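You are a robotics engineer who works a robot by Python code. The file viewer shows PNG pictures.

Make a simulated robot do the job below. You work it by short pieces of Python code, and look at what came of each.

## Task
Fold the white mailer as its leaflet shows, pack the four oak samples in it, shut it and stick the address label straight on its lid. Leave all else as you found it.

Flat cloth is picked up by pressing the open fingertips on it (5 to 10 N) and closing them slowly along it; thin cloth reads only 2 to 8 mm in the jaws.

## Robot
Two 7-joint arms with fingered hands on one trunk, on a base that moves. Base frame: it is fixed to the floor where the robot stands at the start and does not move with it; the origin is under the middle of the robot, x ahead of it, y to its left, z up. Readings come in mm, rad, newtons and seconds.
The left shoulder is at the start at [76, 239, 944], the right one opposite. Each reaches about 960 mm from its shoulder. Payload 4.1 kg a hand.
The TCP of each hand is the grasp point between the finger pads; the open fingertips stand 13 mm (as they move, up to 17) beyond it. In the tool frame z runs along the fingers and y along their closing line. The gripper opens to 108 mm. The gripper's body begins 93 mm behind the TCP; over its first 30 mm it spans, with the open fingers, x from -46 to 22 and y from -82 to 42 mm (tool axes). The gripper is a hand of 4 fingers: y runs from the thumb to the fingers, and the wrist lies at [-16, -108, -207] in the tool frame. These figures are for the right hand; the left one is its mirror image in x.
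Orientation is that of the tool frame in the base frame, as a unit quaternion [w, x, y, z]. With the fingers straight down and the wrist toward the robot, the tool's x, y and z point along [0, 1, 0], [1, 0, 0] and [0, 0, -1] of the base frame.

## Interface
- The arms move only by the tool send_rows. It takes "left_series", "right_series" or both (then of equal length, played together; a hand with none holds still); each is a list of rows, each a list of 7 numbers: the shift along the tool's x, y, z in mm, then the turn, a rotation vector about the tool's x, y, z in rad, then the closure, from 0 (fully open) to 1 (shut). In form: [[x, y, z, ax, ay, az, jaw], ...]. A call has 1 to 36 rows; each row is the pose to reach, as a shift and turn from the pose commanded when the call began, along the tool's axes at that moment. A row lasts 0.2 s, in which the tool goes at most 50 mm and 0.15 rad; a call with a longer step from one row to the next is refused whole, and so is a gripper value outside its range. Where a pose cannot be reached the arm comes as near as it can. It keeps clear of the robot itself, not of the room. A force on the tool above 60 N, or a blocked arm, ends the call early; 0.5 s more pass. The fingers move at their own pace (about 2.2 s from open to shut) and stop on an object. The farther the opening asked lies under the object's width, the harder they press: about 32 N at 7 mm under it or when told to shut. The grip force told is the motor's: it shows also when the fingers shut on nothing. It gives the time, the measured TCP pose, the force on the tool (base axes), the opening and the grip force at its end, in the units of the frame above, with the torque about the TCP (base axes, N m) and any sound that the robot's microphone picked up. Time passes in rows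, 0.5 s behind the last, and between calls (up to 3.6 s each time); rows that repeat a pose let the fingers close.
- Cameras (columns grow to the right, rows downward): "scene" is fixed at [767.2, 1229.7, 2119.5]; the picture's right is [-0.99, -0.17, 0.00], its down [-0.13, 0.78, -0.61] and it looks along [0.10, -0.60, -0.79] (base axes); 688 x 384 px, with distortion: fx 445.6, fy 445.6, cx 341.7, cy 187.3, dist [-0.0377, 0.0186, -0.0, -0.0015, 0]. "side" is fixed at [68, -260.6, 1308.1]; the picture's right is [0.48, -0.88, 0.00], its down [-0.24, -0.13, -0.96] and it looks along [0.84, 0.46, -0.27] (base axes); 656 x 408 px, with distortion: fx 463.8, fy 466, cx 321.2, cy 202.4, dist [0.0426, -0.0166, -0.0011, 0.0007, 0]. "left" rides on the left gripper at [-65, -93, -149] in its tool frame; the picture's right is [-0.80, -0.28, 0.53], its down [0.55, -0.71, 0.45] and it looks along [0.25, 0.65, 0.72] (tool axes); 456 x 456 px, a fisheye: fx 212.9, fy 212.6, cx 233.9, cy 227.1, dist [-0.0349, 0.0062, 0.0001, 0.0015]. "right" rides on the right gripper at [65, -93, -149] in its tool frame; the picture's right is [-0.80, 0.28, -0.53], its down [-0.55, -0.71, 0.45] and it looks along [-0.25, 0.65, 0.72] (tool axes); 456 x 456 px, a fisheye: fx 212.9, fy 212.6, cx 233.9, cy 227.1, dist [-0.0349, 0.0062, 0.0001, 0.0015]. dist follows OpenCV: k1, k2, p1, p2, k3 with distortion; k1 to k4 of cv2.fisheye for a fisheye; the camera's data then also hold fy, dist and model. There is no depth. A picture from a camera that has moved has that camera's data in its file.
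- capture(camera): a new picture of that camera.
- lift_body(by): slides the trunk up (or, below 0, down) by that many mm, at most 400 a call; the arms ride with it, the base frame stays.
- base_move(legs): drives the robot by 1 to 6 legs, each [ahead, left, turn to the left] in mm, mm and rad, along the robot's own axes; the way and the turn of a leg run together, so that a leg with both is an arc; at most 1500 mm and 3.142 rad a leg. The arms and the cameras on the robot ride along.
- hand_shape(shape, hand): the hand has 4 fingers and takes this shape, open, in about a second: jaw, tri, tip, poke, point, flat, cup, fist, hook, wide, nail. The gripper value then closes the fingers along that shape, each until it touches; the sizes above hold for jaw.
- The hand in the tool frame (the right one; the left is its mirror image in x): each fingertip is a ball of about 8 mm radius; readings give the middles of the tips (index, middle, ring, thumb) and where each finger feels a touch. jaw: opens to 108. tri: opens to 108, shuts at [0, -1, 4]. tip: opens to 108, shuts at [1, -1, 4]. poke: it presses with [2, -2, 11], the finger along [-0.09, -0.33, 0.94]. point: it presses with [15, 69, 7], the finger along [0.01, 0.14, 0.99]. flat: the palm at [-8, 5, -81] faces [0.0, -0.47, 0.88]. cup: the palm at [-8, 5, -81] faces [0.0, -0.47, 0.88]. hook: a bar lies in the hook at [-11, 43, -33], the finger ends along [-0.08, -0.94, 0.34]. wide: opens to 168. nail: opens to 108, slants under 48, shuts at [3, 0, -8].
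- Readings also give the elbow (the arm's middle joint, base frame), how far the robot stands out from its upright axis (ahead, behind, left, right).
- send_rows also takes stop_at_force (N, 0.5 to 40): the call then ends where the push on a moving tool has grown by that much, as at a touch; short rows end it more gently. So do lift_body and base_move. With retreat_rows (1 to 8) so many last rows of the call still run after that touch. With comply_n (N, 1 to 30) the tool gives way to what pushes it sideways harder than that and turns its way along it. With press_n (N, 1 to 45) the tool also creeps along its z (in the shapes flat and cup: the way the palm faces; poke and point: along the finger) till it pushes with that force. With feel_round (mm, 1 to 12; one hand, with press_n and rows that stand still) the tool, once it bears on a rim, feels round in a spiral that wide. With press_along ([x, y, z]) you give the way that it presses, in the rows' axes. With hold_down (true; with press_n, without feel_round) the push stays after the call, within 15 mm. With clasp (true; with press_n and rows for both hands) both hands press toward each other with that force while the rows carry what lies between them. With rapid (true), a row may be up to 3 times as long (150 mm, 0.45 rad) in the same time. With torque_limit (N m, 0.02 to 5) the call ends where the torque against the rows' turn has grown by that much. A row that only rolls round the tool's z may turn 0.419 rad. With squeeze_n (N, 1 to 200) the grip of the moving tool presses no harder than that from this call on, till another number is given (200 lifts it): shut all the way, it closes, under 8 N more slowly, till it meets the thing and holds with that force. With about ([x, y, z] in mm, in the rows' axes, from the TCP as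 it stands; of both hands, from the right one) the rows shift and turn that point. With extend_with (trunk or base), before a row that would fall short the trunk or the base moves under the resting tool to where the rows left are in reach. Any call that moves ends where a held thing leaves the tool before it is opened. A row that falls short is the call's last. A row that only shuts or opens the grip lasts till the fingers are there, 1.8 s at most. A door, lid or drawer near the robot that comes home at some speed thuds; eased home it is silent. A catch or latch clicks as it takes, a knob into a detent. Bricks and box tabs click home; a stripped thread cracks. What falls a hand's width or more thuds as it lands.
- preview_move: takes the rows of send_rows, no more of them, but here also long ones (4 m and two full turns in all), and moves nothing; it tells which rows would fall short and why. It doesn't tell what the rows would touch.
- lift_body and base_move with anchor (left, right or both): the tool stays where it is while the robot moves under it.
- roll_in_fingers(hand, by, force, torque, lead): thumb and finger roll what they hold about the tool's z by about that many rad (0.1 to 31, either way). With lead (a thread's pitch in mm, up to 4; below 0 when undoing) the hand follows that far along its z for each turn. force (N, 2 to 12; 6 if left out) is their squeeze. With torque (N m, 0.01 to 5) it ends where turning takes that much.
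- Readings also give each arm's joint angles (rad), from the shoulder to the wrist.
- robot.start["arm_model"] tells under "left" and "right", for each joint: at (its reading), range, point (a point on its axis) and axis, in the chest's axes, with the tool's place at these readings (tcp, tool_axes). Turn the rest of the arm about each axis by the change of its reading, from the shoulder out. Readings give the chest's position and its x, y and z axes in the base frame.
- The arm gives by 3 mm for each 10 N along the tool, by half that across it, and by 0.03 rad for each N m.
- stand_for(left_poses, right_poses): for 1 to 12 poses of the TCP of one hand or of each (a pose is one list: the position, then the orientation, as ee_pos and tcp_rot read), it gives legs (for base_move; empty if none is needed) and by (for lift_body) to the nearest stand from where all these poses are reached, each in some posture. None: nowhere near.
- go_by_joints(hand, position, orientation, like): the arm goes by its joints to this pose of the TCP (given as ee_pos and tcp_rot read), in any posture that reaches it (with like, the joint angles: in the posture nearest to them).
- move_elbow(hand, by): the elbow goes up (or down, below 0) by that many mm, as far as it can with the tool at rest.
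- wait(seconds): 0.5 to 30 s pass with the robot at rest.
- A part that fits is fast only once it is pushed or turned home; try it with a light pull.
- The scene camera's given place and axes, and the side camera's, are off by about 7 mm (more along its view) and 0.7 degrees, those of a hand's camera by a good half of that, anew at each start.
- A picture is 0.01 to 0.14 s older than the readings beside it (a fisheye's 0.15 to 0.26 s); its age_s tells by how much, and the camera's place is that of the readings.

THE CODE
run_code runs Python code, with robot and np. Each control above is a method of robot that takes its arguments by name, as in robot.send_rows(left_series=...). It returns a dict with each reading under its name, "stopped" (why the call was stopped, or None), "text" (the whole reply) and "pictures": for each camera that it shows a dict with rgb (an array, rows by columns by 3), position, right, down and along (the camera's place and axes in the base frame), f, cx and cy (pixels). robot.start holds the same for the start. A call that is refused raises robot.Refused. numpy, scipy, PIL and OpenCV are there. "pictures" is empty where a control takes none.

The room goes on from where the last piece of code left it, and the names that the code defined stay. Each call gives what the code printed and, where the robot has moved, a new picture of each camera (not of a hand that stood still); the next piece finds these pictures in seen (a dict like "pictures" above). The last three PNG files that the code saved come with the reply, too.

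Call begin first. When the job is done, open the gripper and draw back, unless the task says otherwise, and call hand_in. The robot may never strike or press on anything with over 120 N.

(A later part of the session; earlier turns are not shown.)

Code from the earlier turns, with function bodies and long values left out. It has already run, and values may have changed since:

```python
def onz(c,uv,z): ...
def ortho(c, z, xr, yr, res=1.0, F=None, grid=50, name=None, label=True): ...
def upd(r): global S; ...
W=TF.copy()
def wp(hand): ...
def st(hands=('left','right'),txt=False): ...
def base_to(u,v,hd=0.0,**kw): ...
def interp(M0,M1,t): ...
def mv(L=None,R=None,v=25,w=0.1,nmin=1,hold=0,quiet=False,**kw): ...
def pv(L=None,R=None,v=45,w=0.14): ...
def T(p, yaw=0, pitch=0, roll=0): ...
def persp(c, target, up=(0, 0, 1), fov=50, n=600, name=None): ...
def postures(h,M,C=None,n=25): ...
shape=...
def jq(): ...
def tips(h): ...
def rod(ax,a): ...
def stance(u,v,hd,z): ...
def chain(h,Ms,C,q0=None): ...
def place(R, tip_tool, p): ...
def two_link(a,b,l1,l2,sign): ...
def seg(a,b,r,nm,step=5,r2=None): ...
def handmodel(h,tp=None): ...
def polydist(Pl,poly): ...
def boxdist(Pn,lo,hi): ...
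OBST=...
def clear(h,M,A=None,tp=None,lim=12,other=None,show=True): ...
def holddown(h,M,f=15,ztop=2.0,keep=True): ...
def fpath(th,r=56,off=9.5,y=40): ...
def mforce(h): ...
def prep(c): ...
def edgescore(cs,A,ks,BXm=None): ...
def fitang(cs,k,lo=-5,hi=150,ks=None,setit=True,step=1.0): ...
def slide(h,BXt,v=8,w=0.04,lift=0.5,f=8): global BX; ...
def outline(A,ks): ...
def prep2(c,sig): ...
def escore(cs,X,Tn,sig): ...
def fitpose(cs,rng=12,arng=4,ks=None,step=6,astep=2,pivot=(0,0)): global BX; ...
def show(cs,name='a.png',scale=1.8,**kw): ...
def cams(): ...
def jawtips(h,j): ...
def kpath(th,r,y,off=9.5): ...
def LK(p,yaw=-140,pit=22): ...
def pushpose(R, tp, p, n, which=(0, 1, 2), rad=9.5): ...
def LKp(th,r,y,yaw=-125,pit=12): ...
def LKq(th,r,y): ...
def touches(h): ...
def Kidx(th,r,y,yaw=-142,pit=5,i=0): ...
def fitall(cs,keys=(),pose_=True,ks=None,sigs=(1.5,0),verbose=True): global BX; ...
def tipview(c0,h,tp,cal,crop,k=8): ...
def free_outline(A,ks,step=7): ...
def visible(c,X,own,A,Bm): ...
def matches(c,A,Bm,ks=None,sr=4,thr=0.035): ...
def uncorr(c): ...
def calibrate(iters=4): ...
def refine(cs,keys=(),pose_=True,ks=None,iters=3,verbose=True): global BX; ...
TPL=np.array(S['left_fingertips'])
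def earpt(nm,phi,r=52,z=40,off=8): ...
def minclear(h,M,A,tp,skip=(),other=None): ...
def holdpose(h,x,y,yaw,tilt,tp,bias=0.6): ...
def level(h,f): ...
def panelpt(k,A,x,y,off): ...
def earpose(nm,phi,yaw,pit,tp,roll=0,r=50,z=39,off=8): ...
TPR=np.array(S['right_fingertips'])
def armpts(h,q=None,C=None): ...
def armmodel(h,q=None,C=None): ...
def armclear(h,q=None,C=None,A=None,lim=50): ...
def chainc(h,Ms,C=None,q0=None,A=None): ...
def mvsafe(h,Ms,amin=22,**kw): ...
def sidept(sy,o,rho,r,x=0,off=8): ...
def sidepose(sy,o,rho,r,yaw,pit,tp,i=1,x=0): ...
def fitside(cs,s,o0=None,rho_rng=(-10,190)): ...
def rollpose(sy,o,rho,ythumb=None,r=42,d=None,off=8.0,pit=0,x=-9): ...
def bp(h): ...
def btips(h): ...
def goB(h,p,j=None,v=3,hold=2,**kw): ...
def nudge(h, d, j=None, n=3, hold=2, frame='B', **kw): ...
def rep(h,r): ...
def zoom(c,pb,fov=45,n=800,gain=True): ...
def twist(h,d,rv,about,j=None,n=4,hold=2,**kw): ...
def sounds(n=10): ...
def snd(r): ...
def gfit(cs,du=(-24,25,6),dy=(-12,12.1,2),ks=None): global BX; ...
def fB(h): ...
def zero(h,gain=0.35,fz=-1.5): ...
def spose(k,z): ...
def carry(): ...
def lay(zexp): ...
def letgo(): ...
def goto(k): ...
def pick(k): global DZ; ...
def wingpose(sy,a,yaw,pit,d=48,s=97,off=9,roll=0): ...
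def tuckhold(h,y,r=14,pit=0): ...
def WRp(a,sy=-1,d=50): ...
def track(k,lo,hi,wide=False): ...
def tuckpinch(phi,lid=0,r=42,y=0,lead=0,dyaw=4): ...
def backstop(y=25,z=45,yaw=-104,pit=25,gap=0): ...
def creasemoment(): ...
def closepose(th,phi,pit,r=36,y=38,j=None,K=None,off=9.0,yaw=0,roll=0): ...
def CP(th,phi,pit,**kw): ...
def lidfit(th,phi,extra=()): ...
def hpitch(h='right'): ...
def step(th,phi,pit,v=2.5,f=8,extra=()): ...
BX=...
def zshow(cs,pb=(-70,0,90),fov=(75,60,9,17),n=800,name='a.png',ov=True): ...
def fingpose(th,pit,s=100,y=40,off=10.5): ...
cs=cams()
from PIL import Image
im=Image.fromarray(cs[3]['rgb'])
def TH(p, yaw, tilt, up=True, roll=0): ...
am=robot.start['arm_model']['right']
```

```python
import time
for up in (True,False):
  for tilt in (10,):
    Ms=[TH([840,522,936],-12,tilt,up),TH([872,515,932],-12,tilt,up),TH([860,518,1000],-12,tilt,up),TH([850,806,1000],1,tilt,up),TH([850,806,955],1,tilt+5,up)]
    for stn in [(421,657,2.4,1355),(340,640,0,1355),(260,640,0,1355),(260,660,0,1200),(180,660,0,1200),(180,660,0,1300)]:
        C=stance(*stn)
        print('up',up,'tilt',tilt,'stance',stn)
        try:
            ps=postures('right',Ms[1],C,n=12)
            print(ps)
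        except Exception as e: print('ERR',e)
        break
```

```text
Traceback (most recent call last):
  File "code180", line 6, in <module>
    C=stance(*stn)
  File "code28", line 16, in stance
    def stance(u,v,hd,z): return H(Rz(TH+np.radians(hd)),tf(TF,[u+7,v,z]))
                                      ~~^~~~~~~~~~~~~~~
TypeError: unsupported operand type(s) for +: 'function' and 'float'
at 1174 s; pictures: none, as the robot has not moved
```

```python
THZ=TH
TH=float(np.arctan2(W[1,0],W[0,0])); print(np.degrees(TH))
for up in (True,False):
    tilt=10
    M=THZ([872,515,932],-12,tilt,up)
    for stn in [(421,657,2.4,1355),(260,640,0,1355),(260,660,0,1200)]:
        C=stance(*stn)
        print('up',up,'tilt',tilt,'stance',stn)
        t=time.time()
        ps=postures('right',M,C,n=12)
        print(ps, time.time()-t)
```

```text
-18.0
up True tilt 10 stance (421, 657, 2.4, 1355)
right [-0.11  0.31 -0.96  2.14 -0.6  -1.53 -1.99] margin 0.38 elbow [483. 327. 983.]
right [-0.31  0.09 -0.41  2.33  2.73  1.37  0.52] margin 0.14 elbow [415. 399. 982.]
right [ 1.25  0.48 -1.97  2.18 -2.74  1.74  2.48] margin 0.12 elbow [ 887.  362. 1255.]
[(array([ 1.247,  0.482, -1.971,  2.183, -2.745,  1.736,  2.476]), np.float64(0.0002342536820211328), np.float64(0.11760803938108388), array([[ 502.109,  493.56 , 1355.4  ],
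       [ 525.57 ,  425.312, 1369.534],
       [ 633.979,  399.343, 1341.62 ],
       [ 886.948,  362.351, 1255.261],
       [ 854.591,  447.856, 1193.729],
       [ 694.381,  569.29 , 1074.489],
       [ 731.086,  561.509, 1034.245]])), (array([-0.31 ,  0.087, -0.415,  2.327,  2.725,  1.368,  0.518]), np.float64(0.00025597890863547607), np.float64(0.13687263537452443), array([[ 502.109,  493.56 , 1355.4  ],
       [ 498.522,  420.114, 1356.288],
       [ 464.971,  410.315, 1246.814],
       [ 414.671,  398.896,  981.939],
       [ 516.238,  437.988,  999.266],
       [ 694.364,  569.318, 1074.468],
       [ 731.086,  561.509, 1034.245]])), (array([-0.111,  0.312, -0.957,  2.136, -0.604, -1.529, -1.988]), np.float64(0.00028795451938107075), np.float64(0.3770975134581831), array([[ 502.109,  493.56 , 1355.4  ],
       [ 502.75 ,  420.024, 1355.435],
       [ 491.783,  384.49 , 1246.7  ],
       [ 483.23 ,  326.533,  983.286],
       [ 543.434,  418.725,  978.775],
       [ 694.397,  569.321, 1074.497],
       [ 731.086,  561.509, 1034.245]]))] 0.509911060333252
up True tilt 10 stance (260, 640, 0, 1355)
right [ 0.42  0.41 -1.07  1.83 -0.18 -1.52 -1.73] margin 0.49 elbow [ 516.  286. 1034.]
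right [ 1.31  0.54 -1.81  1.77 -2.64  1.33  2.11] margin 0.22 elbow [ 720.  314. 1290.]
right [ 0.06 -0.12 -0.18  1.93  2.76  1.3   0.34] margin 0.1 elbow [389. 454. 979.]
[(array([ 1.31 ,  0.544, -1.812,  1.773, -2.645,  1.334,  2.108]), np.float64(1.6685335685613703e-07), np.float64(0.21776814993326665), array([[ 334.2  ,  473.6  , 1355.4  ],
       [ 355.175,  404.817, 1370.79 ],
       [ 462.976,  369.81 , 1351.822],
       [ 719.644,  314.036, 1289.938],
       [ 747.026,  400.553, 1227.412],
       [ 694.374,  569.29 , 1074.483],
       [ 731.086,  561.509, 1034.245]])), (array([ 0.062, -0.123, -0.181,  1.925,  2.765,  1.298,  0.344]), np.float64(0.00019969213909579227), np.float64(0.09764673597595896), array([[ 334.2  ,  473.6  , 1355.4  ],
       [ 335.528,  400.073, 1355.354],
       [ 342.366,  414.233, 1241.517],
       [ 389.182,  453.666,  978.7  ],
       [ 496.228,  474.299,  994.82 ],
       [ 694.366,  569.322, 1074.469],
       [ 731.086,  561.509, 1034.245]])), (array([ 0.425,  0.408, -1.067,  1.83 , -0.176, -1.516, -1.735]), np.float64(1.6730351327811027e-06), np.float64(0.4908314676428114), array([[ 334.2  ,  473.6  , 1355.4  ],
       [ 343.146,  400.629, 1357.179],
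       [ 390.521,  358.103, 1261.506],
       [ 516.113,  286.445, 1033.666],
       [ 570.369,  380.463, 1014.662],
       [ 694.395,  569.326, 1074.495],
       [ 731.086,  561.509, 1034.245]]))] 0.5208225250244141
up True tilt 10 stance (260, 660, 0, 1200)
right [ 1.53  0.76 -1.68  2.03 -2.4   1.42  2.  ] margin 0.46 elbow [ 712.  283. 1246.]
right [ 0.85  0.69 -1.25  2.22  0.27 -1.8  -1.44] margin 0.21 elbow [ 633.  240. 1021.]
right [ 0.23 -0.26 -0.03  2.22  2.72  1.68  0.05] margin 0.14 elbow [446. 524. 847.]
[(array([ 1.529,  0.765, -1.683,  2.032, -2.401,  1.418,  1.995]), np.float64(0.00023712603143371603), np.float64(0.46089524639983237), array([[ 334.2  ,  493.6  , 1200.4  ],
       [ 355.883,  426.202, 1220.283],
       [ 458.454,  375.652, 1231.684],
       [ 711.672,  283.486, 1246.003],
       [ 742.87 ,  379.749, 1202.363],
       [ 694.373,  569.291, 1074.481],
       [ 731.086,  561.509, 1034.245]])), (array([ 0.232, -0.259, -0.03 ,  2.223,  2.716,  1.679,  0.054]), np.float64(0.0001650394632122863), np.float64(0.1424056995078411), array([[ 334.2  ,  493.6  , 1200.4  ],
       [ 339.183,  420.232, 1200.879],
       [ 361.918,  450.47 , 1092.367],
       [ 445.521,  524.25 ,  846.631],
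       [ 537.593,  523.844,  907.186],
       [ 694.369,  569.328, 1074.471],
       [ 731.086,  561.509, 1034.245]])), (array([ 0.852,  0.693, -1.247,  2.223,  0.269, -1.798, -1.442]), np.float64(8.524906788935407e-05), np.float64(0.20940607148199453), array([[ 334.2  ,  493.6  , 1200.4  ],
       [ 350.545,  422.248, 1207.449],
       [ 430.578,  359.522, 1153.911],
       [ 632.519,  239.823, 1020.827],
       [ 655.169,  347.362, 1012.659],
       [ 694.392,  569.331, 1074.491],
       [ 731.086,  561.509, 1034.245]]))] 0.5151262283325195
up False tilt 10 stance (421, 657, 2.4, 1355)
right [-0.35  0.21 -0.77  1.82  0.88  1.1  -1.12] margin 0.62 elbow [393. 361. 992.]
right [-0.05  0.45 -1.01  1.47 -1.95 -1.49  2.18] margin 0.51 elbow [507. 279. 998.]
[(array([-0.053,  0.447, -1.008,  1.474, -1.946, -1.495,  2.183]), np.float64(0.00022252146240102482), np.float64(0.5123878019141419), array([[ 502.109,  493.56 , 1355.4  ],
       [ 504.012,  420.046, 1355.338],
       [ 500.359,  370.248, 1251.834],
       [ 507.456,  278.807,  998.049],
       [ 556.772,  339.909,  920.727],
       [ 650.898,  545.462,  861.393],
       [ 698.847,  535.247,  886.37 ]])), (array([-0.347,  0.214, -0.767,  1.821,  0.876,  1.103, -1.12 ]), np.float64(1.599670815213602e-05), np.float64(0.6152252950338046), array([[ 502.109,  493.56 , 1355.4  ],
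       [ 497.753,  420.159, 1356.535],
       [ 460.091,  396.227, 1250.634],
       [ 393.496,  360.631,  991.565],
       [ 466.199,  429.417,  945.444],
       [ 650.89 ,  545.417,  861.39 ],
       [ 698.847,  535.248,  886.371]]))] 0.5362341403961182
up False tilt 10 stance (260, 640, 0, 1355)
right [ 0.29  0.33 -1.01  1.13 -1.77 -1.4   2.28] margin 0.61 elbow [ 468.  309. 1005.]
right [ 0.06  0.15 -0.72  1.53  1.11  1.06 -1.16] margin 0.55 elbow [382. 366. 975.]
[(array([ 0.292,  0.327, -1.011,  1.133, -1.766, -1.399,  2.283]), np.float64(0.00023679193369081534), np.float64(0.6079448737745865), array([[ 334.2  ,  473.6  , 1355.4  ],
       [ 340.439,  400.331, 1356.204],
       [ 373.8  ,  364.837, 1252.12 ],
       [ 467.844,  309.038, 1005.419],
       [ 531.579,  356.133,  928.841],
       [ 650.899,  545.461,  861.391],
       [ 698.847,  535.247,  886.37 ]])), (array([ 0.057,  0.146, -0.716,  1.532,  1.107,  1.059, -1.155]), np.float64(6.023840192927356e-06), np.float64(0.5478288362897348), array([[ 334.2  ,  473.6  , 1355.4  ],
       [ 335.413,  400.071, 1355.347],
       [ 342.192,  383.396, 1241.848],
       [ 381.591,  365.633,  975.481],
       [ 461.696,  429.484,  934.854],
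       [ 650.89 ,  545.417,  861.389],
       [ 698.847,  535.248,  886.371]]))] 0.5554897785186768
up False tilt 10 stance (260, 660, 0, 1200)
right [ 0.25  0.46 -0.86  1.67 -1.64 -1.19  1.89] margin 0.82 elbow [454. 279. 863.]
right [-0.06  0.08 -0.47  2.06  1.38  0.63 -1.63] margin 0.45 elbow [341. 403. 817.]
[(array([ 0.247,  0.455, -0.855,  1.669, -1.642, -1.186,  1.887]), np.float64(0.00033891963528424413), np.float64(0.8209549277922201), array([[ 334.2  ,  493.6  , 1200.4  ],
       [ 339.489,  420.254, 1200.951],
       [ 367.491,  370.791, 1101.074],
       [ 453.792,  278.569,  862.607],
       [ 530.939,  348.061,  825.682],
       [ 650.894,  545.461,  861.399],
       [ 698.847,  535.247,  886.37 ]])), (array([-0.057,  0.082, -0.473,  2.064,  1.378,  0.626, -1.63 ]), np.float64(0.00020684293690142024), np.float64(0.4489258348253631), array([[ 334.2  ,  493.6  , 1200.4  ],
       [ 332.941,  420.072, 1200.342],
       [ 326.898,  410.795, 1085.959],
       [ 341.059,  403.257,  816.586],
       [ 438.801,  452.407,  829.815],
       [ 650.895,  545.42 ,  861.38 ],
       [ 698.847,  535.248,  886.371]]))] 0.5839300155639648
at 1174 s; pictures: none, as the robot has not moved
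```

```python
print(TPL,TPR)
Rs=[THZ([780,535,1000],-12,0),THZ([840,522,933],-12,0),THZ([872,515,933],-12,0),THZ([860,518,1000],-12,10),THZ([850,660,1010],-5,15),THZ([850,806,1000],1,20),THZ([850,806,965],1,20),THZ([800,806,965],1,20)]
def lp(p,yaw=-80,pit=10):
    return place(T([0,0,0],yaw,pit)[:3,:3],TPL,np.array(p,float))
Ls=[lp([950,900,1020]),lp([950,806,1000]),lp([950,806,940]),lp([850,780,940]),lp([850,840,940])]
for stn in [(340,640,0,1355),(300,657,0,1355),(260,657,0,1355),(260,657,0,1300),(300,657,10,1355),(300,657,0,1420)]:
    C=stance(*stn)
    print('stance',stn)
    q=np.array([0.425,0.408,-1.067,1.83,-0.176,-1.516,-1.735])
    out=chain('right',Rs,C,q0=q)
    print(out if stn[0]==340 else '')
    break
```

```text
[[-15.9  66.8  -0.6]
 [ 10.8  -7.7 -60.9]
 [ 27.2 -10.5 -67.6]
 [-10.2  34.7 -28.9]] [[ 15.3  67.7   0.5]
 [-11.2  -7.3 -60.7]
 [-27.6 -10.1 -67.2]
 [ 10.6  34.1 -29.5]]
Traceback (most recent call last):
  File "code182", line 5, in <module>
    Ls=[lp([950,900,1020]),lp([950,806,1000]),lp([950,806,940]),lp([850,780,940]),lp([850,840,940])]
        ~~^^^^^^^^^^^^^^^^
  File "code182", line 4, in lp
    return place(T([0,0,0],yaw,pit)[:3,:3],TPL,np.array(p,float))
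  File "code28", line 37, in place
    return H(R,np.array(p,float)-R@np.array(tip_tool,float))
                                 ~^~~~~~~~~~~~~~~~~~~~~~~~~
ValueError: matmul: Input operand 1 has a mismatch in its core dimension 0, with gufunc signature (n?,k),(k,m?)->(n?,m?) (size 4 is different from 3)
at 1174 s; pictures: none, as the robot has not moved
```

```python
def lp(p,yaw=-80,pit=10):
    return place(T([0,0,0],yaw,pit)[:3,:3],TPL[0],np.array(p,float))
Ls=[lp([950,900,1020]),lp([950,806,1000]),lp([950,806,940]),lp([850,780,940]),lp([850,840,940])]
C=stance(300,657,0,1355)
q=np.array([0.425,0.408,-1.067,1.83,-0.176,-1.516,-1.735])
out=chain('right',Rs,C,q0=q)
print(out)
out=chain('left',Ls,C)
print(out)
```

```text
[(array([-0.021,  0.221, -0.98 ,  2.125, -0.74 , -1.536, -2.056]), np.float64(0.0003117360256323821), np.float64(0.3884247820942224), array([[ 374.2  ,  490.6  , 1355.4  ],
       [ 373.714,  417.063, 1355.315],
       [ 371.601,  391.919, 1243.201],
       [ 384.309,  358.959,  975.673],
       [ 444.404,  451.009,  983.398],
       [ 580.943,  593.88 , 1108.206],
       [ 623.911,  584.735, 1075.078]])), (array([ 0.108,  0.323, -0.982,  1.889, -0.616, -1.389, -1.84 ]), np.float64(0.00036366668497230626), np.float64(0.6178402070991706), array([[ 374.2  ,  490.6  , 1355.4  ],
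       [ 376.519,  417.098, 1355.437],
       [ 389.194,  380.817, 1247.135],
       [ 436.247,  321.87 ,  988.04 ],
       [ 497.083,  411.643,  968.444],
       [ 640.942,  580.884, 1041.203],
       [ 683.911,  571.735, 1008.078]])), (array([ 0.195,  0.36 , -0.989,  1.844, -0.535, -1.383, -1.799]), np.float64(0.00038325225452754454), np.float64(0.6242487719392984), array([[ 374.2  ,  490.6  , 1355.4  ],
       [ 378.403,  417.182, 1355.716],
       [ 400.98 ,  377.34 , 1250.316],
       [ 470.948,  310.324,  998.458],
       [ 531.884,  399.329,  975.896],
       [ 672.942,  573.885, 1041.203],
       [ 715.911,  564.735, 1008.078]])), (array([ 0.313,  0.374, -0.96 ,  2.105, -0.252, -1.727, -1.916]), np.float64(0.00028971838048986217), np.float64(0.2801295638872696), array([[ 374.2  ,  490.6  , 1355.4  ],
       [ 380.872,  417.37 , 1356.334],
       [ 416.427,  377.078, 1254.754],
       [ 517.154,  309.067, 1013.823],
       [ 569.375,  405.58 , 1023.943],
       [ 682.397,  572.323, 1142.497],
       [ 719.086,  564.509, 1102.245]])), (array([ 0.619,  0.239, -1.223,  2.004, -0.006, -1.872, -1.674]), np.float64(7.228742208343301e-06), np.float64(0.1351450821509419), array([[ 374.2  ,  490.6  , 1355.4  ],
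       [ 386.804,  418.249, 1359.2  ],
       [ 453.66 ,  397.317, 1268.105],
       [ 617.258,  379.278, 1054.26 ],
       [ 634.87 ,  487.778, 1062.126],
       [ 680.171,  691.134, 1168.078],
       [ 713.905,  688.164, 1124.712]])), (array([ 1.434,  0.105, -1.793,  1.797,  0.746, -1.449, -0.956]), np.float64(8.54772308660976e-07), np.float64(0.5066912582276256), array([[ 374.2  ,  490.6  , 1355.4  ],
       [ 395.702,  422.596, 1373.317],
       [ 507.468,  439.26 , 1352.413],
       [ 761.258,  505.354, 1288.843],
       [ 744.416,  600.767, 1236.336],
       [ 692.264,  819.469, 1172.45 ],
       [ 722.228,  819.968, 1126.306]])), (array([ 1.342,  0.081, -1.809,  1.726,  0.669, -1.441, -0.987]), np.float64(0.00041114245970124623), np.float64(0.4827320577919194), array([[ 374.2  ,  490.6  , 1355.4  ],
       [ 395.342,  422.015, 1371.434],
       [ 504.703,  438.285, 1340.102],
       [ 751.556,  503.302, 1252.607],
       [ 737.519,  598.586, 1199.051],
       [ 692.264,  819.469, 1137.45 ],
       [ 722.228,  819.967, 1091.306]])), (array([ 1.38 ,  0.044, -1.866,  1.834,  0.685, -1.498, -0.845]), np.float64(0.00035266870634390713), np.float64(0.4451680087864893), array([[ 374.2  ,  490.6  , 1355.4  ],
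       [ 395.512,  422.253, 1372.204],
       [ 504.754,  443.812, 1343.786],
       [ 750.24 ,  519.918, 1261.545],
       [ 720.933,  610.148, 1205.474],
       [ 642.262,  819.469, 1137.448],
       [ 672.228,  819.967, 1091.306]]))]
[(array([ 0.657,  0.918, -0.479,  1.461,  1.783, -1.29 , -1.056]), np.float64(0.00011481506431524474), np.float64(0.7170517633008311), array([[ 374.2  ,  821.9  , 1355.6  ],
       [ 387.493,  894.214, 1360.022],
       [ 444.811,  979.815, 1309.145],
       [ 605.8  , 1164.989, 1197.014],
       [ 715.126, 1150.568, 1198.962],
       [ 945.388, 1110.662, 1192.751],
       [ 952.423, 1071.014, 1155.257]])), (array([ 0.677,  0.82 , -0.585,  1.569,  1.656, -1.165, -0.89 ]), np.float64(0.00010794777389877361), np.float64(0.8416534636786164), array([[ 374.2  ,  821.9  , 1355.6  ],
       [ 387.833,  894.135, 1360.28 ],
       [ 450.456,  971.701, 1303.155],
       [ 622.423, 1135.208, 1174.808],
       [ 726.453, 1098.58 , 1175.302],
       [ 945.394, 1016.668, 1172.747],
       [ 952.423,  977.014, 1135.257]])), (array([ 0.639,  0.752, -0.608,  1.459,  1.63 , -1.128, -1.003]), np.float64(6.04004126646512e-05), np.float64(0.8790353697069997), array([[ 374.2  ,  821.9  , 1355.6  ],
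       [ 387.184,  894.284, 1359.797],
       [ 449.009,  966.852, 1295.666],
       [ 618.675, 1117.846, 1150.082],
       [ 723.816, 1086.522, 1138.759],
       [ 945.39 , 1016.664, 1112.75 ],
       [ 952.423,  977.013, 1075.257]])), (array([ 0.442,  0.872, -0.639,  1.875,  1.499, -1.002, -0.767]), np.float64(0.00022516035255429608), np.float64(0.6383977073839748), array([[ 374.2  ,  821.9  , 1355.6  ],
       [ 383.511,  894.938, 1357.676],
       [ 425.001,  980.235, 1292.834],
       [ 549.039, 1163.512, 1138.548],
       [ 643.746, 1107.862, 1128.668],
       [ 845.4  ,  990.672, 1112.744],
       [ 852.423,  951.014, 1075.257]])), (array([ 0.405,  0.949, -0.569,  1.816,  1.636, -1.036, -0.917]), np.float64(8.370832446167123e-05), np.float64(0.6974958128234718), array([[ 374.2  ,  821.9  , 1355.6  ],
       [ 382.777,  895.036, 1357.357],
       [ 418.992,  986.317, 1297.711],
       [ 531.957, 1185.908, 1155.645],
       [ 632.997, 1143.631, 1142.702],
       [ 845.393, 1050.667, 1112.747],
       [ 852.423, 1011.013, 1075.257]]))]
at 1174 s; pictures: none, as the robot has not moved
```

```python
def chk(h,Ms,C,q0=None):
    out=chain(h,Ms,C,q0=q0)
    for o in out: print('  ',np.round(o[0],2),'err %.3f mar %.2f'%(o[1],o[2]),'elb',np.round(o[3][3]))
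    return out
for stn in [(300,657,0,1355),(260,640,0,1300),(340,640,0,1400)]:
    C=stance(*stn); print(stn)
    ps=postures('left',Rs[2],C,n=14)
    ps=sorted(ps,key=lambda p:-p[2])
    for p in ps[:2]:
        print(' from',np.round(p[0],2)); chk('left',Rs[2:],C,q0=p[0])
```

```text
(300, 657, 0, 1355)
left [ 0.78  0.12 -1.6   1.54 -0.2  -1.38 -1.45] margin 0.52 elbow [ 649.  876. 1079.]
left [ 0.19 -0.16 -0.69  1.67  2.66  1.11  0.59] margin 0.21 elbow [466. 813. 991.]
left [ 1.48 -0.04 -1.96  1.49 -2.7   1.28  2.18] margin 0.16 elbow [ 745.  754. 1289.]
 from [ 0.78  0.12 -1.6   1.54 -0.2  -1.38 -1.45]
   [ 0.64  0.09 -1.46  1.52 -0.3  -1.35 -1.61] err 0.000 mar 0.49 elb [ 611.  874. 1048.]
   [ 1.03  0.18 -1.6   1.82  0.21 -1.57 -1.4 ] err 0.000 mar 0.44 elb [ 715.  877. 1157.]
   [ 1.14  0.51 -1.73  2.17  0.34 -1.58 -1.16] err 0.000 mar 0.35 elb [ 738.  988. 1227.]
   [ 0.95  0.86 -1.61  2.32  0.32 -1.49 -1.3 ] err 0.000 mar 0.20 elb [ 669. 1122. 1229.]
   [ 0.83  0.82 -1.56  2.24  0.24 -1.47 -1.36] err 0.000 mar 0.28 elb [ 648. 1120. 1190.]
   [ 0.73  0.81 -1.56  2.34  0.14 -1.58 -1.36] err 0.000 mar 0.17 elb [ 622. 1125. 1161.]
 from [ 0.19 -0.16 -0.69  1.67  2.66  1.11  0.59]
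   [ 0.18 -0.16 -0.69  1.67  2.66  1.11  0.58] err 0.000 mar 0.21 elb [465. 812. 991.]
   [ 0.18 -0.29 -0.57  1.84  2.72  1.43  0.32] err 0.000 mar 0.11 elb [ 461.  765. 1004.]
   [ 0.04 -0.26 -0.35  2.14  2.78  1.58  0.09] err 0.000 mar 0.08 elb [417. 787. 990.]
   [-0.01 -0.38  0.09  2.27  2.84  1.62 -0.3 ] err 10.797 mar 0.02 elb [402. 756. 999.]
   [-0.07 -0.38  0.1   2.2   2.84  1.51 -0.31] err 20.947 mar 0.02 elb [384. 757. 998.]
   [-0.22 -0.37  0.    2.32  2.84  1.51 -0.29] err 23.036 mar 0.02 elb [ 334.  757. 1000.]
(260, 640, 0, 1300)
left [ 0.99  0.21 -1.64  1.67 -0.01 -1.41 -1.38] margin 0.6 elbow [ 668.  877. 1091.]
left [ 1.57  0.09 -1.89  1.56 -2.65  1.23  2.1 ] margin 0.21 elbow [ 724.  771. 1279.]
left [ 0.26 -0.18 -0.57  1.73  2.75  1.19  0.44] margin 0.12 elbow [451. 788. 945.]
 from [ 0.99  0.21 -1.64  1.67 -0.01 -1.41 -1.38]
   [ 0.83  0.18 -1.48  1.64 -0.12 -1.4  -1.57] err 0.000 mar 0.58 elb [ 631.  878. 1045.]
   [ 1.3   0.29 -1.68  1.91  0.43 -1.47 -1.25] err 0.000 mar 0.54 elb [ 724.  872. 1208.]
   [ 1.3   0.61 -1.71  2.2   0.49 -1.49 -1.18] err 0.000 mar 0.31 elb [ 714.  990. 1242.]
   [ 1.12  0.96 -1.6   2.33  0.5  -1.4  -1.32] err 0.000 mar 0.18 elb [ 643. 1117. 1242.]
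   [ 1.02  0.92 -1.57  2.27  0.42 -1.4  -1.36] err 0.000 mar 0.25 elb [ 633. 1116. 1205.]
   [ 0.96  0.93 -1.6   2.39  0.33 -1.5  -1.3 ] err 0.000 mar 0.12 elb [ 621. 1122. 1190.]
 from [ 1.57  0.09 -1.89  1.56 -2.65  1.23  2.1 ]
   [ 1.57  0.09 -1.9   1.56 -2.65  1.23  2.1 ] err 0.000 mar 0.21 elb [ 724.  770. 1280.]
   [ 1.69  0.22 -1.76  1.66 -2.35  1.18  1.9 ] err 0.000 mar 0.51 elb [ 733.  801. 1342.]
   [ 1.57  0.56 -1.68  1.96 -2.35  1.28  1.86] err 0.000 mar 0.51 elb [ 734.  940. 1338.]
   [ 1.34  0.94 -1.53  2.08 -2.34  1.26  1.63] err 0.000 mar 0.43 elb [ 672. 1091. 1308.]
   [ 1.26  0.91 -1.53  2.05 -2.42  1.25  1.63] err 0.000 mar 0.45 elb [ 671. 1089. 1279.]
   [ 1.23  0.92 -1.53  2.2  -2.48  1.36  1.73] err 0.000 mar 0.32 elb [ 667. 1093. 1269.]
(340, 640, 0, 1400)
left [ 0.57  0.12 -1.55  1.51 -0.39 -1.33 -1.51] margin 0.52 elbow [ 629.  874. 1078.]
left [ 0.09 -0.09 -0.77  1.69  2.61  1.05  0.67] margin 0.26 elbow [ 473.  823. 1025.]
 from [ 0.57  0.12 -1.55  1.51 -0.39 -1.33 -1.51]
   [ 0.46  0.09 -1.43  1.49 -0.48 -1.28 -1.64] err 0.000 mar 0.49 elb [ 591.  869. 1057.]
   [ 0.66  0.14 -1.46  1.8  -0.1  -1.59 -1.67] err 0.000 mar 0.42 elb [ 658.  875. 1098.]
   [ 0.64  0.45 -1.46  2.13  0.   -1.69 -1.57] err 0.000 mar 0.32 elb [ 661.  993. 1123.]
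   [ 0.63  0.83 -1.45  2.3   0.12 -1.53 -1.47] err 0.000 mar 0.21 elb [ 634. 1120. 1190.]
   [ 0.57  0.81 -1.46  2.21  0.06 -1.46 -1.48] err 0.000 mar 0.30 elb [ 620. 1116. 1173.]
   [ 0.38  0.77 -1.38  2.29 -0.08 -1.55 -1.59] err 0.000 mar 0.22 elb [ 559. 1114. 1132.]
 from [ 0.09 -0.09 -0.77  1.69  2.61  1.05  0.67]
   [ 0.09 -0.09 -0.77  1.69  2.6   1.05  0.67] err 0.000 mar 0.26 elb [ 471.  822. 1025.]
   [ 0.04 -0.23 -0.65  1.89  2.7   1.35  0.35] err 0.000 mar 0.16 elb [ 454.  774. 1033.]
   [-0.11 -0.17 -0.41  2.17  2.81  1.47  0.13] err 0.000 mar 0.05 elb [ 404.  801. 1025.]
   [-0.2  -0.38  0.1   2.29  2.84  1.47 -0.37] err 41.173 mar 0.02 elb [ 382.  739. 1044.]
   [-0.24 -0.38  0.1   2.21  2.84  1.37 -0.35] err 42.141 mar 0.02 elb [ 370.  739. 1045.]
   [-0.38 -0.26 -0.03  2.31  2.84  1.38 -0.23] err 54.841 mar 0.02 elb [ 318.  777. 1042.]
at 1174 s; pictures: none, as the robot has not moved
```

```python
def rp(p,yaw=70,pit=10):
    return place(T([0,0,0],yaw,pit)[:3,:3],TPR[0],np.array(p,float))
RR=[T([960,432,1002],20),rp([950,700,1020]),rp([950,806,1000]),rp([950,806,940]),rp([850,780,940]),rp([850,840,940])]
for stn in [(280,640,0,1355),(250,640,0,1355)]:
    C=stance(*stn); print(stn)
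    chk('right',RR,C)
    chk('left',Rs[::-1],C,q0=np.array([0.73,0.81,-1.56,2.34,0.14,-1.58,-1.36]))
```

```text
(280, 640, 0, 1355)
   [ 0.92  0.99 -1.22  1.86  0.71 -0.91  0.94] err 0.000 mar 0.65 elb [ 628.  137. 1257.]
   [ 1.02  0.71 -1.18  1.71  1.29 -0.68 -0.1 ] err 0.000 mar 0.81 elb [ 689.  230. 1233.]
   [ 1.01  0.44 -1.14  1.54  1.1  -0.75 -0.02] err 0.000 mar 0.84 elb [ 705.  323. 1189.]
   [ 0.93  0.38 -1.14  1.43  1.09 -0.69 -0.12] err 0.000 mar 0.78 elb [ 689.  338. 1157.]
   [ 0.75  0.5  -1.15  1.81  0.78 -0.78  0.14] err 0.000 mar 0.70 elb [ 639.  275. 1118.]
   [ 0.78  0.36 -1.17  1.71  0.72 -0.81  0.18] err 0.000 mar 0.76 elb [ 650.  329. 1109.]
   [ 0.73  0.86 -1.53  2.31  0.17 -1.51 -1.4 ] err 0.000 mar 0.20 elb [ 599. 1121. 1174.]
   [ 0.8   0.86 -1.49  2.2   0.26 -1.41 -1.44] err 0.000 mar 0.31 elb [ 617. 1114. 1189.]
   [ 0.9   0.9  -1.52  2.28  0.34 -1.44 -1.39] err 0.000 mar 0.24 elb [ 635. 1118. 1223.]
   [ 1.09  0.56 -1.67  2.15  0.33 -1.54 -1.25] err 0.000 mar 0.37 elb [ 707.  994. 1218.]
   [ 1.14  0.25 -1.69  1.84  0.29 -1.48 -1.29] err 0.000 mar 0.52 elb [ 719.  873. 1198.]
   [ 0.69  0.14 -1.47  1.53 -0.26 -1.32 -1.58] err 0.000 mar 0.54 elb [ 608.  873. 1060.]
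   [ 0.57  0.13 -1.43  1.6  -0.35 -1.36 -1.66] err 0.000 mar 0.53 elb [ 573.  879. 1035.]
   [ 0.42  0.1  -1.35  1.87 -0.47 -1.55 -1.89] err 0.000 mar 0.45 elb [ 520.  877. 1007.]
(250, 640, 0, 1355)
   [ 0.96  0.95 -1.22  1.76  0.77 -0.88  0.87] err 0.000 mar 0.76 elb [ 613.  152. 1257.]
   [ 1.03  0.65 -1.11  1.58  1.38 -0.73 -0.23] err 0.000 mar 0.93 elb [ 667.  250. 1227.]
   [ 1.04  0.4  -1.1   1.42  1.2  -0.75 -0.14] err 0.000 mar 0.80 elb [ 682.  341. 1196.]
   [ 0.98  0.33 -1.11  1.29  1.21 -0.69 -0.26] err 0.000 mar 0.73 elb [ 668.  358. 1166.]
   [ 0.79  0.48 -1.14  1.72  0.87 -0.76  0.06] err 0.000 mar 0.79 elb [ 622.  286. 1128.]
   [ 0.83  0.35 -1.15  1.62  0.81 -0.78  0.11] err 0.000 mar 0.75 elb [ 632.  339. 1121.]
   [ 0.78  0.86 -1.51  2.25  0.23 -1.45 -1.42] err 0.000 mar 0.27 elb [ 581. 1117. 1185.]
   [ 0.84  0.85 -1.48  2.13  0.31 -1.36 -1.46] err 0.000 mar 0.39 elb [ 599. 1108. 1199.]
   [ 0.93  0.89 -1.5   2.2   0.39 -1.39 -1.43] err 0.000 mar 0.31 elb [ 613. 1113. 1231.]
   [ 1.09  0.57 -1.62  2.07  0.35 -1.48 -1.32] err 0.000 mar 0.44 elb [ 678.  995. 1220.]
   [ 1.14  0.25 -1.65  1.77  0.3  -1.42 -1.35] err 0.000 mar 0.59 elb [ 689.  876. 1199.]
   [ 0.75  0.14 -1.47  1.47 -0.2  -1.26 -1.56] err 0.000 mar 0.54 elb [ 596.  870. 1076.]
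   [ 0.66  0.15 -1.45  1.55 -0.28 -1.32 -1.61] err 0.000 mar 0.55 elb [ 570.  879. 1054.]
   [ 0.54  0.14 -1.37  1.84 -0.36 -1.54 -1.8 ] err 0.000 mar 0.46 elb [ 532.  886. 1029.]
at 1174 s; pictures: none, as the robot has not moved
```

```python
r=robot.wait(seconds=0.5); upd(r)
print(r['text'])
for uv in [(577,167),(592,197),(545,95),(590,125),(630,140),(400,280),(465,340)]:
    print(uv,np.round(onz(cs[2],uv,0)))
o=ortho(cs[2],0,(-700,700),(-300,1100),res=2.0,F=W,grid=200,name='a.png')
```

```text
clock: 1174.6
left_ee_pos: [1230.1, 777.6, 1009.0]
left_tcp_rot: [0.175, 0.984, -0.026, -0.005]
left_force: [0.2, 0.2, 0.0]
left_mean force: [0.02, 0.02, -0.3]
left_moment: [0.02, -0.01, 0.02]
left_width: 103.7
left_grip_force: 0.1
left_shape: point
left_fingertips: [[-15.1, 66.9, -1.0], [10.8, -7.2, -61.8], [27.7, -10.3, -67.4], [-10.9, 34.2, -29.2]]
left_joint angles: [0.225, 1.131, -0.117, 1.534, 2.1, -1.368, -1.323]
left_elbow: [914.7, 1005.0, 1205.0]
right_ee_pos: [1046.5, 114.1, 1002.1]
right_tcp_rot: [0.001, 0.694, 0.72, -0.001]
right_force: [-0.4, -0.3, 0.2]
right_mean force: [-0.36, -0.06, 0.4]
right_moment: [0.01, -0.01, -0.02]
right_width: 42.8
right_grip_force: 0.1
right_shape: jaw
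right_fingertips: [[8.1, 29.1, 5.2], [-9.6, 30.1, 5.2], [-27.5, 29.8, -0.1], [-1.5, -29.3, 3.2]]
right_joint angles: [0.934, 1.307, -1.538, 2.295, 0.34, -0.885, 1.388]
right_elbow: [711.8, -131.5, 1327.0]
trunk travel left (down, up): [-862.0, 78.0]
robot x, y, heading: [603.1, 494.3, -0.272]
stands out: [603.0, 289.0, 671.0, 646.0]
chest position: [605.4, 489.7, 1355.2]
chest axes: [[0.9626, -0.2709, -0.0032], [0.2709, 0.9626, -0.0007], [0.0032, -0.0002, 1.0]]
(577, 167) [[-396. -787.    0.]]
(592, 197) [[-451. -559.    0.]]
(545, 95) [[ -270. -1454.     0.]]
(590, 125) [[ -543. -1193.     0.]]
(630, 140) [[ -786. -1094.     0.]]
(400, 280) [[631. 169.   0.]]
(465, 340) [[296. 428.   0.]]
at 1175 s; pictures: scene, side, a.png
```

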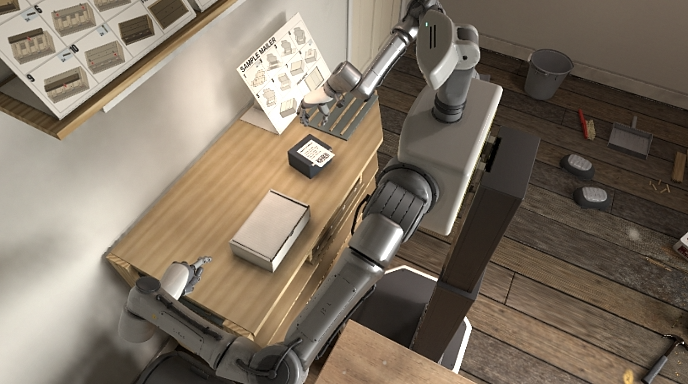

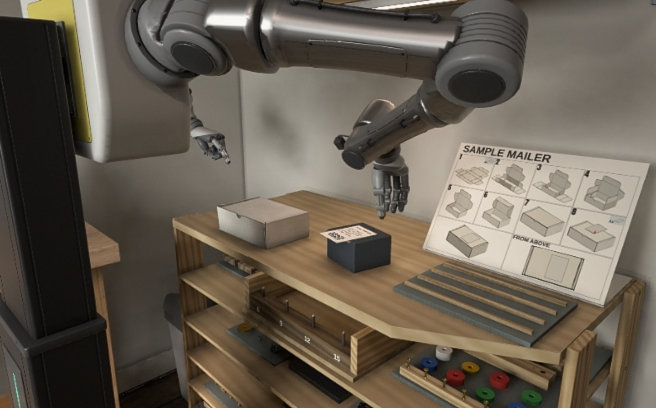

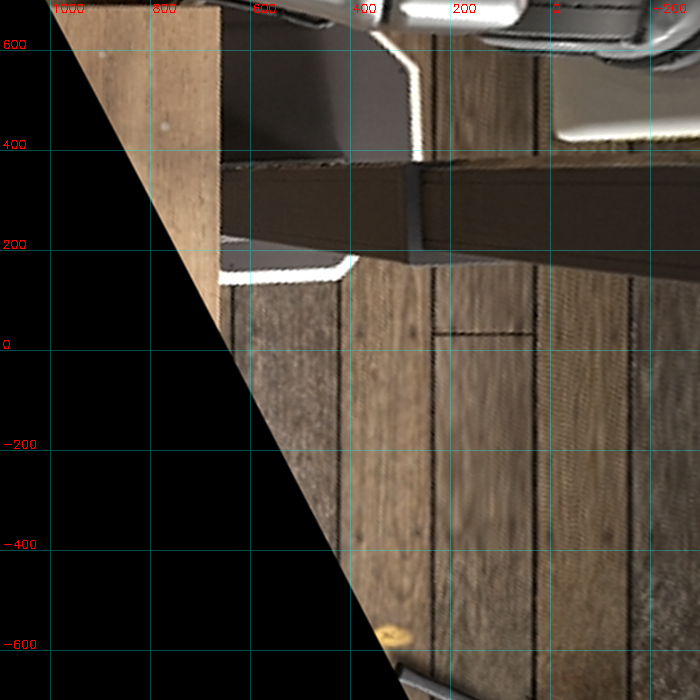

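```python
r=mv(L=T([930,1100,1080],-75,20),R=T([980,432,1060],20),v=30)
r=base_to(250,640,0.0)
print(r['stopped'],r['robot x, y, heading'] if 'robot x, y, heading' in r else r['text'][-300:])
st(); jq()
```

```text
L p [ 929.1 1099.3 1080.7] y [ 0.24 -0.91  0.34] z [ 0.09 -0.33 -0.94] F [ 0.7 -0.6  0.4] w 103.7 g 0.0 point
R p [ 980.4  432.5 1059.8] y [ 0.94  0.34 -0.  ] z [-0. -0. -1.] F [0.7 0.  0.4] w 42.8 g 0.0 jaw
base uv [247.1 640.9] -0.003 None
None [433.1, 533.2, -0.317]
L p [ 774.5 1061.1 1079.4] y [ 0.2  -0.92  0.35] z [ 0.07 -0.34 -0.94] F [ 0.4  0.  -0.1] w 103.7 g 0.1 point
R p [ 795.9  391.  1059.1] y [ 0.95  0.3  -0.  ] z [-0.  0. -1.] F [ 0.7 -0.1 -0.3] w 42.8 g 0.0 jaw
left [ 0.22  1.2  -0.06  1.68  2.14 -1.34 -1.19] elbow [ 407. 1225. 1237.]
right [ 1.05  1.35 -1.51  2.32  0.52 -0.89  1.32] elbow [ 524.   65. 1368.]
chest [ 250.  638. 1366.]
at 1178 s; pictures: scene, right, left, side
```

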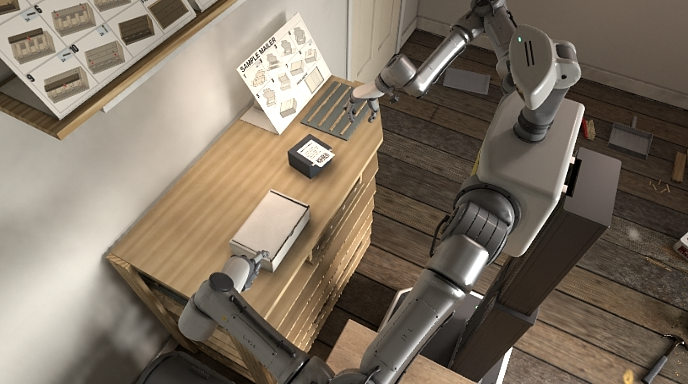

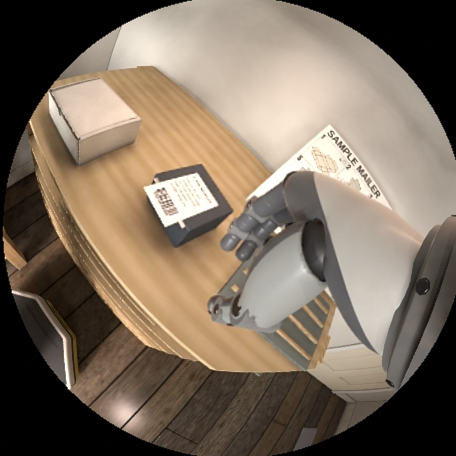

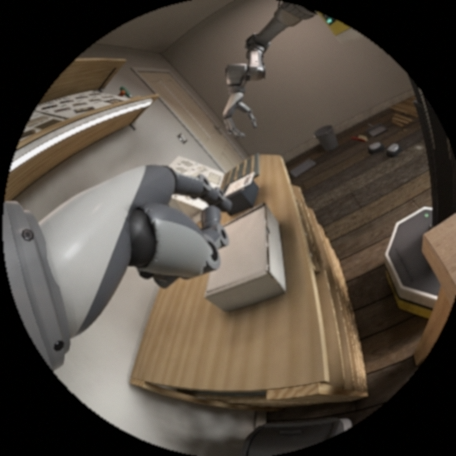

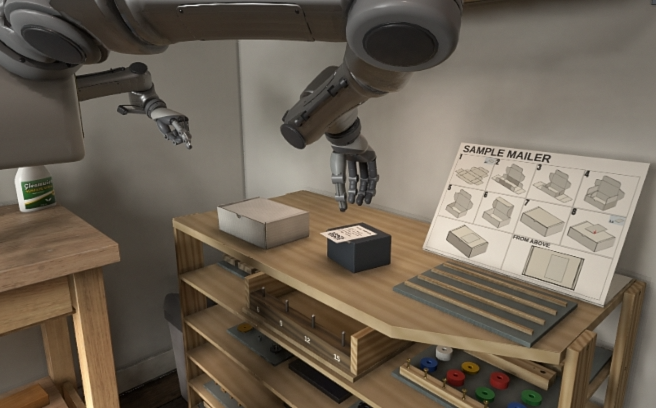

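```python
M0=wp('left'); M1=THZ([860,850,1090],0,20)
Ms=[interp(M0,M1,t) for t in np.linspace(0,1,9)]
out=chk('left',Ms,None if False else stance(247,641,0,1366))
print(pv(L=M1))
```

```text
[ 0.21  1.11  0.02  1.69  2.06 -1.42 -1.14] err 0.000 mar 0.59 elb [ 411. 1220. 1211.]
   [ 0.29  1.17 -0.12  1.81  1.97 -1.36 -1.24] err 0.000 mar 0.65 elb [ 428. 1225. 1234.]
   [ 0.4   1.25 -0.32  1.93  1.88 -1.26 -1.32] err 0.000 mar 0.58 elb [ 448. 1231. 1269.]
   [ 0.58  1.33 -0.59  2.05  1.74 -1.15 -1.37] err 0.000 mar 0.46 elb [ 471. 1231. 1308.]
   [ 0.77  1.35 -0.86  2.16  1.54 -1.08 -1.37] err 0.000 mar 0.35 elb [ 498. 1224. 1337.]
   [ 0.92  1.32 -1.08  2.25  1.29 -1.09 -1.35] err 0.000 mar 0.26 elb [ 526. 1211. 1349.]
   [ 1.    1.25 -1.23  2.3   1.04 -1.15 -1.35] err 0.000 mar 0.21 elb [ 553. 1194. 1346.]
   [ 1.06  1.17 -1.37  2.33  0.8  -1.23 -1.39] err 0.000 mar 0.18 elb [ 579. 1175. 1338.]
   [ 1.08  1.09 -1.48  2.32  0.57 -1.32 -1.48] err 0.000 mar 0.19 elb [ 600. 1154. 1323.]
every row is in reach
left fingertips at the last pose, as now bent (base frame): [[1063.0, 565.0, 1027.0], [1024.0, 549.0, 1117.0], [1015.0, 536.0, 1123.0], [1047.0, 565.0, 1067.0]]
{'stopped': None, 'text': 'every row is in reach\nleft fingertips at the last pose, as now bent (base frame): [[1063.0, 565.0, 1027.0], [1024.0, 549.0, 1117.0], [1015.0, 536.0, 1123.0], [1047.0, 565.0, 1067.0]]', 'every row is in reach': '', 'left fingertips at the last pose, as now bent (base frame)': [[1063.0, 565.0, 1027.0], [1024.0, 549.0, 1117.0], [1015.0, 536.0, 1123.0], [1047.0, 565.0, 1067.0]], 'pictures': {}}
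at 1178 s; pictures: scene, side
```

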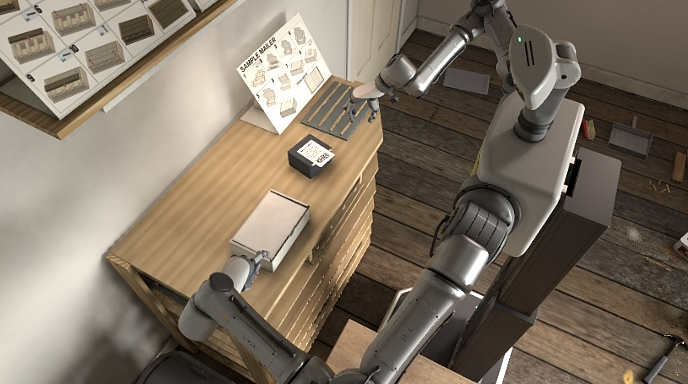

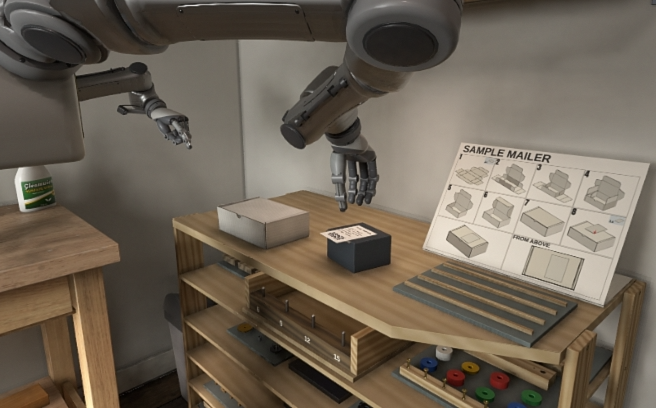

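```python
shape('left','jaw')
r=mv(L=(M1,0.72),R=T([965,410,1005],28),v=30,w=0.1,hold=2)
jq(); print(np.round(tips('left')))
print(armclear('left'),armclear('right'))
```

```text
L p [ 860.1  849.9 1089.1] y [-0.34  0.   -0.94] z [ 0.94  0.   -0.34] F [-1.   0.6 -0.2] w 30.8 g 0.1 jaw
R p [ 965.5  409.9 1007.2] y [ 0.88  0.47 -0.  ] z [ 0. -0. -1.] F [ 0.5 -0.6  0.3] w 42.8 g 0.1 jaw
   left_mean force : [-0.27, -0.12, 0.16]
   right_mean force : [0.03, 0.02, -0.03]
left [ 0.73  0.95 -1.03  2.31  0.53 -1.55 -1.76] elbow [ 558. 1141. 1215.]
right [ 1.21  1.02 -1.6   1.7   0.91 -0.56  0.83] elbow [ 623.  147. 1342.]
chest [ 251.  637. 1367.]
[[ 857.  858. 1066.]
 [ 856.  840. 1066.]
 [ 851.  822. 1067.]
 [ 870.  848. 1109.]]
{} {}
at 1185 s; pictures: scene, right, left, side
```

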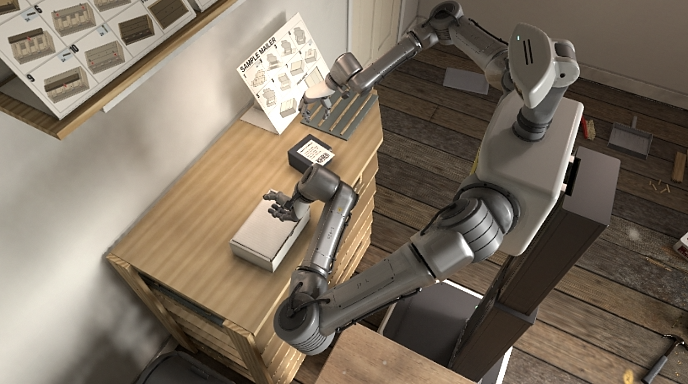

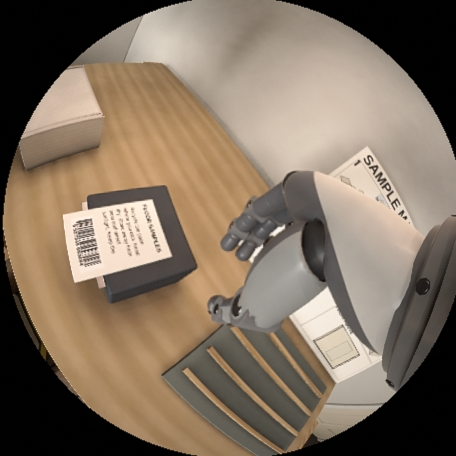

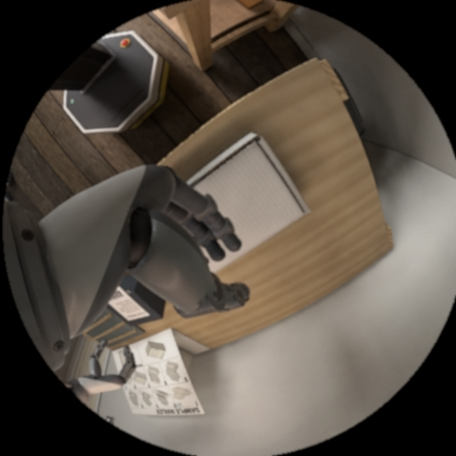

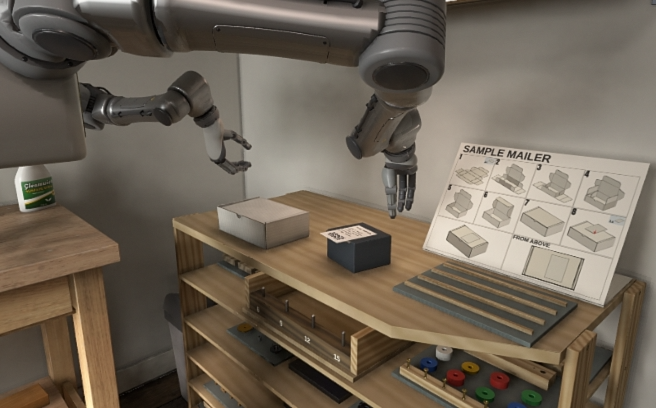

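```python
r=mv(L=THZ([820,770,1060],0,25),v=25,hold=3)
cs=cams(); VB=[cs[1]]
o=ortho(cs[1],932,(790,1000),(680,980),res=0.3,F=W,grid=20,name='a.png')
im=Image.fromarray(cs[3]['rgb']); im.crop((170,110,330,250)).resize((1120,980),Image.BICUBIC).save('b.png')
print(type(o), getattr(o,'shape',None))
```

```text
L p [ 821.6  769.3 1061.6] y [-0.42 -0.   -0.91] z [ 0.91  0.01 -0.42] F [ 0.5 -0.4 -0.3] w 30.8 g 0.1 jaw
   left_mean force : [-0.47, -0.06, -0.21]
   right_mean force : [-0.09, -0.02, -0.04]
<class 'numpy.ndarray'> (700, 1000, 3)
at 1187 s; pictures: scene, left, side, a.png, b.png
```

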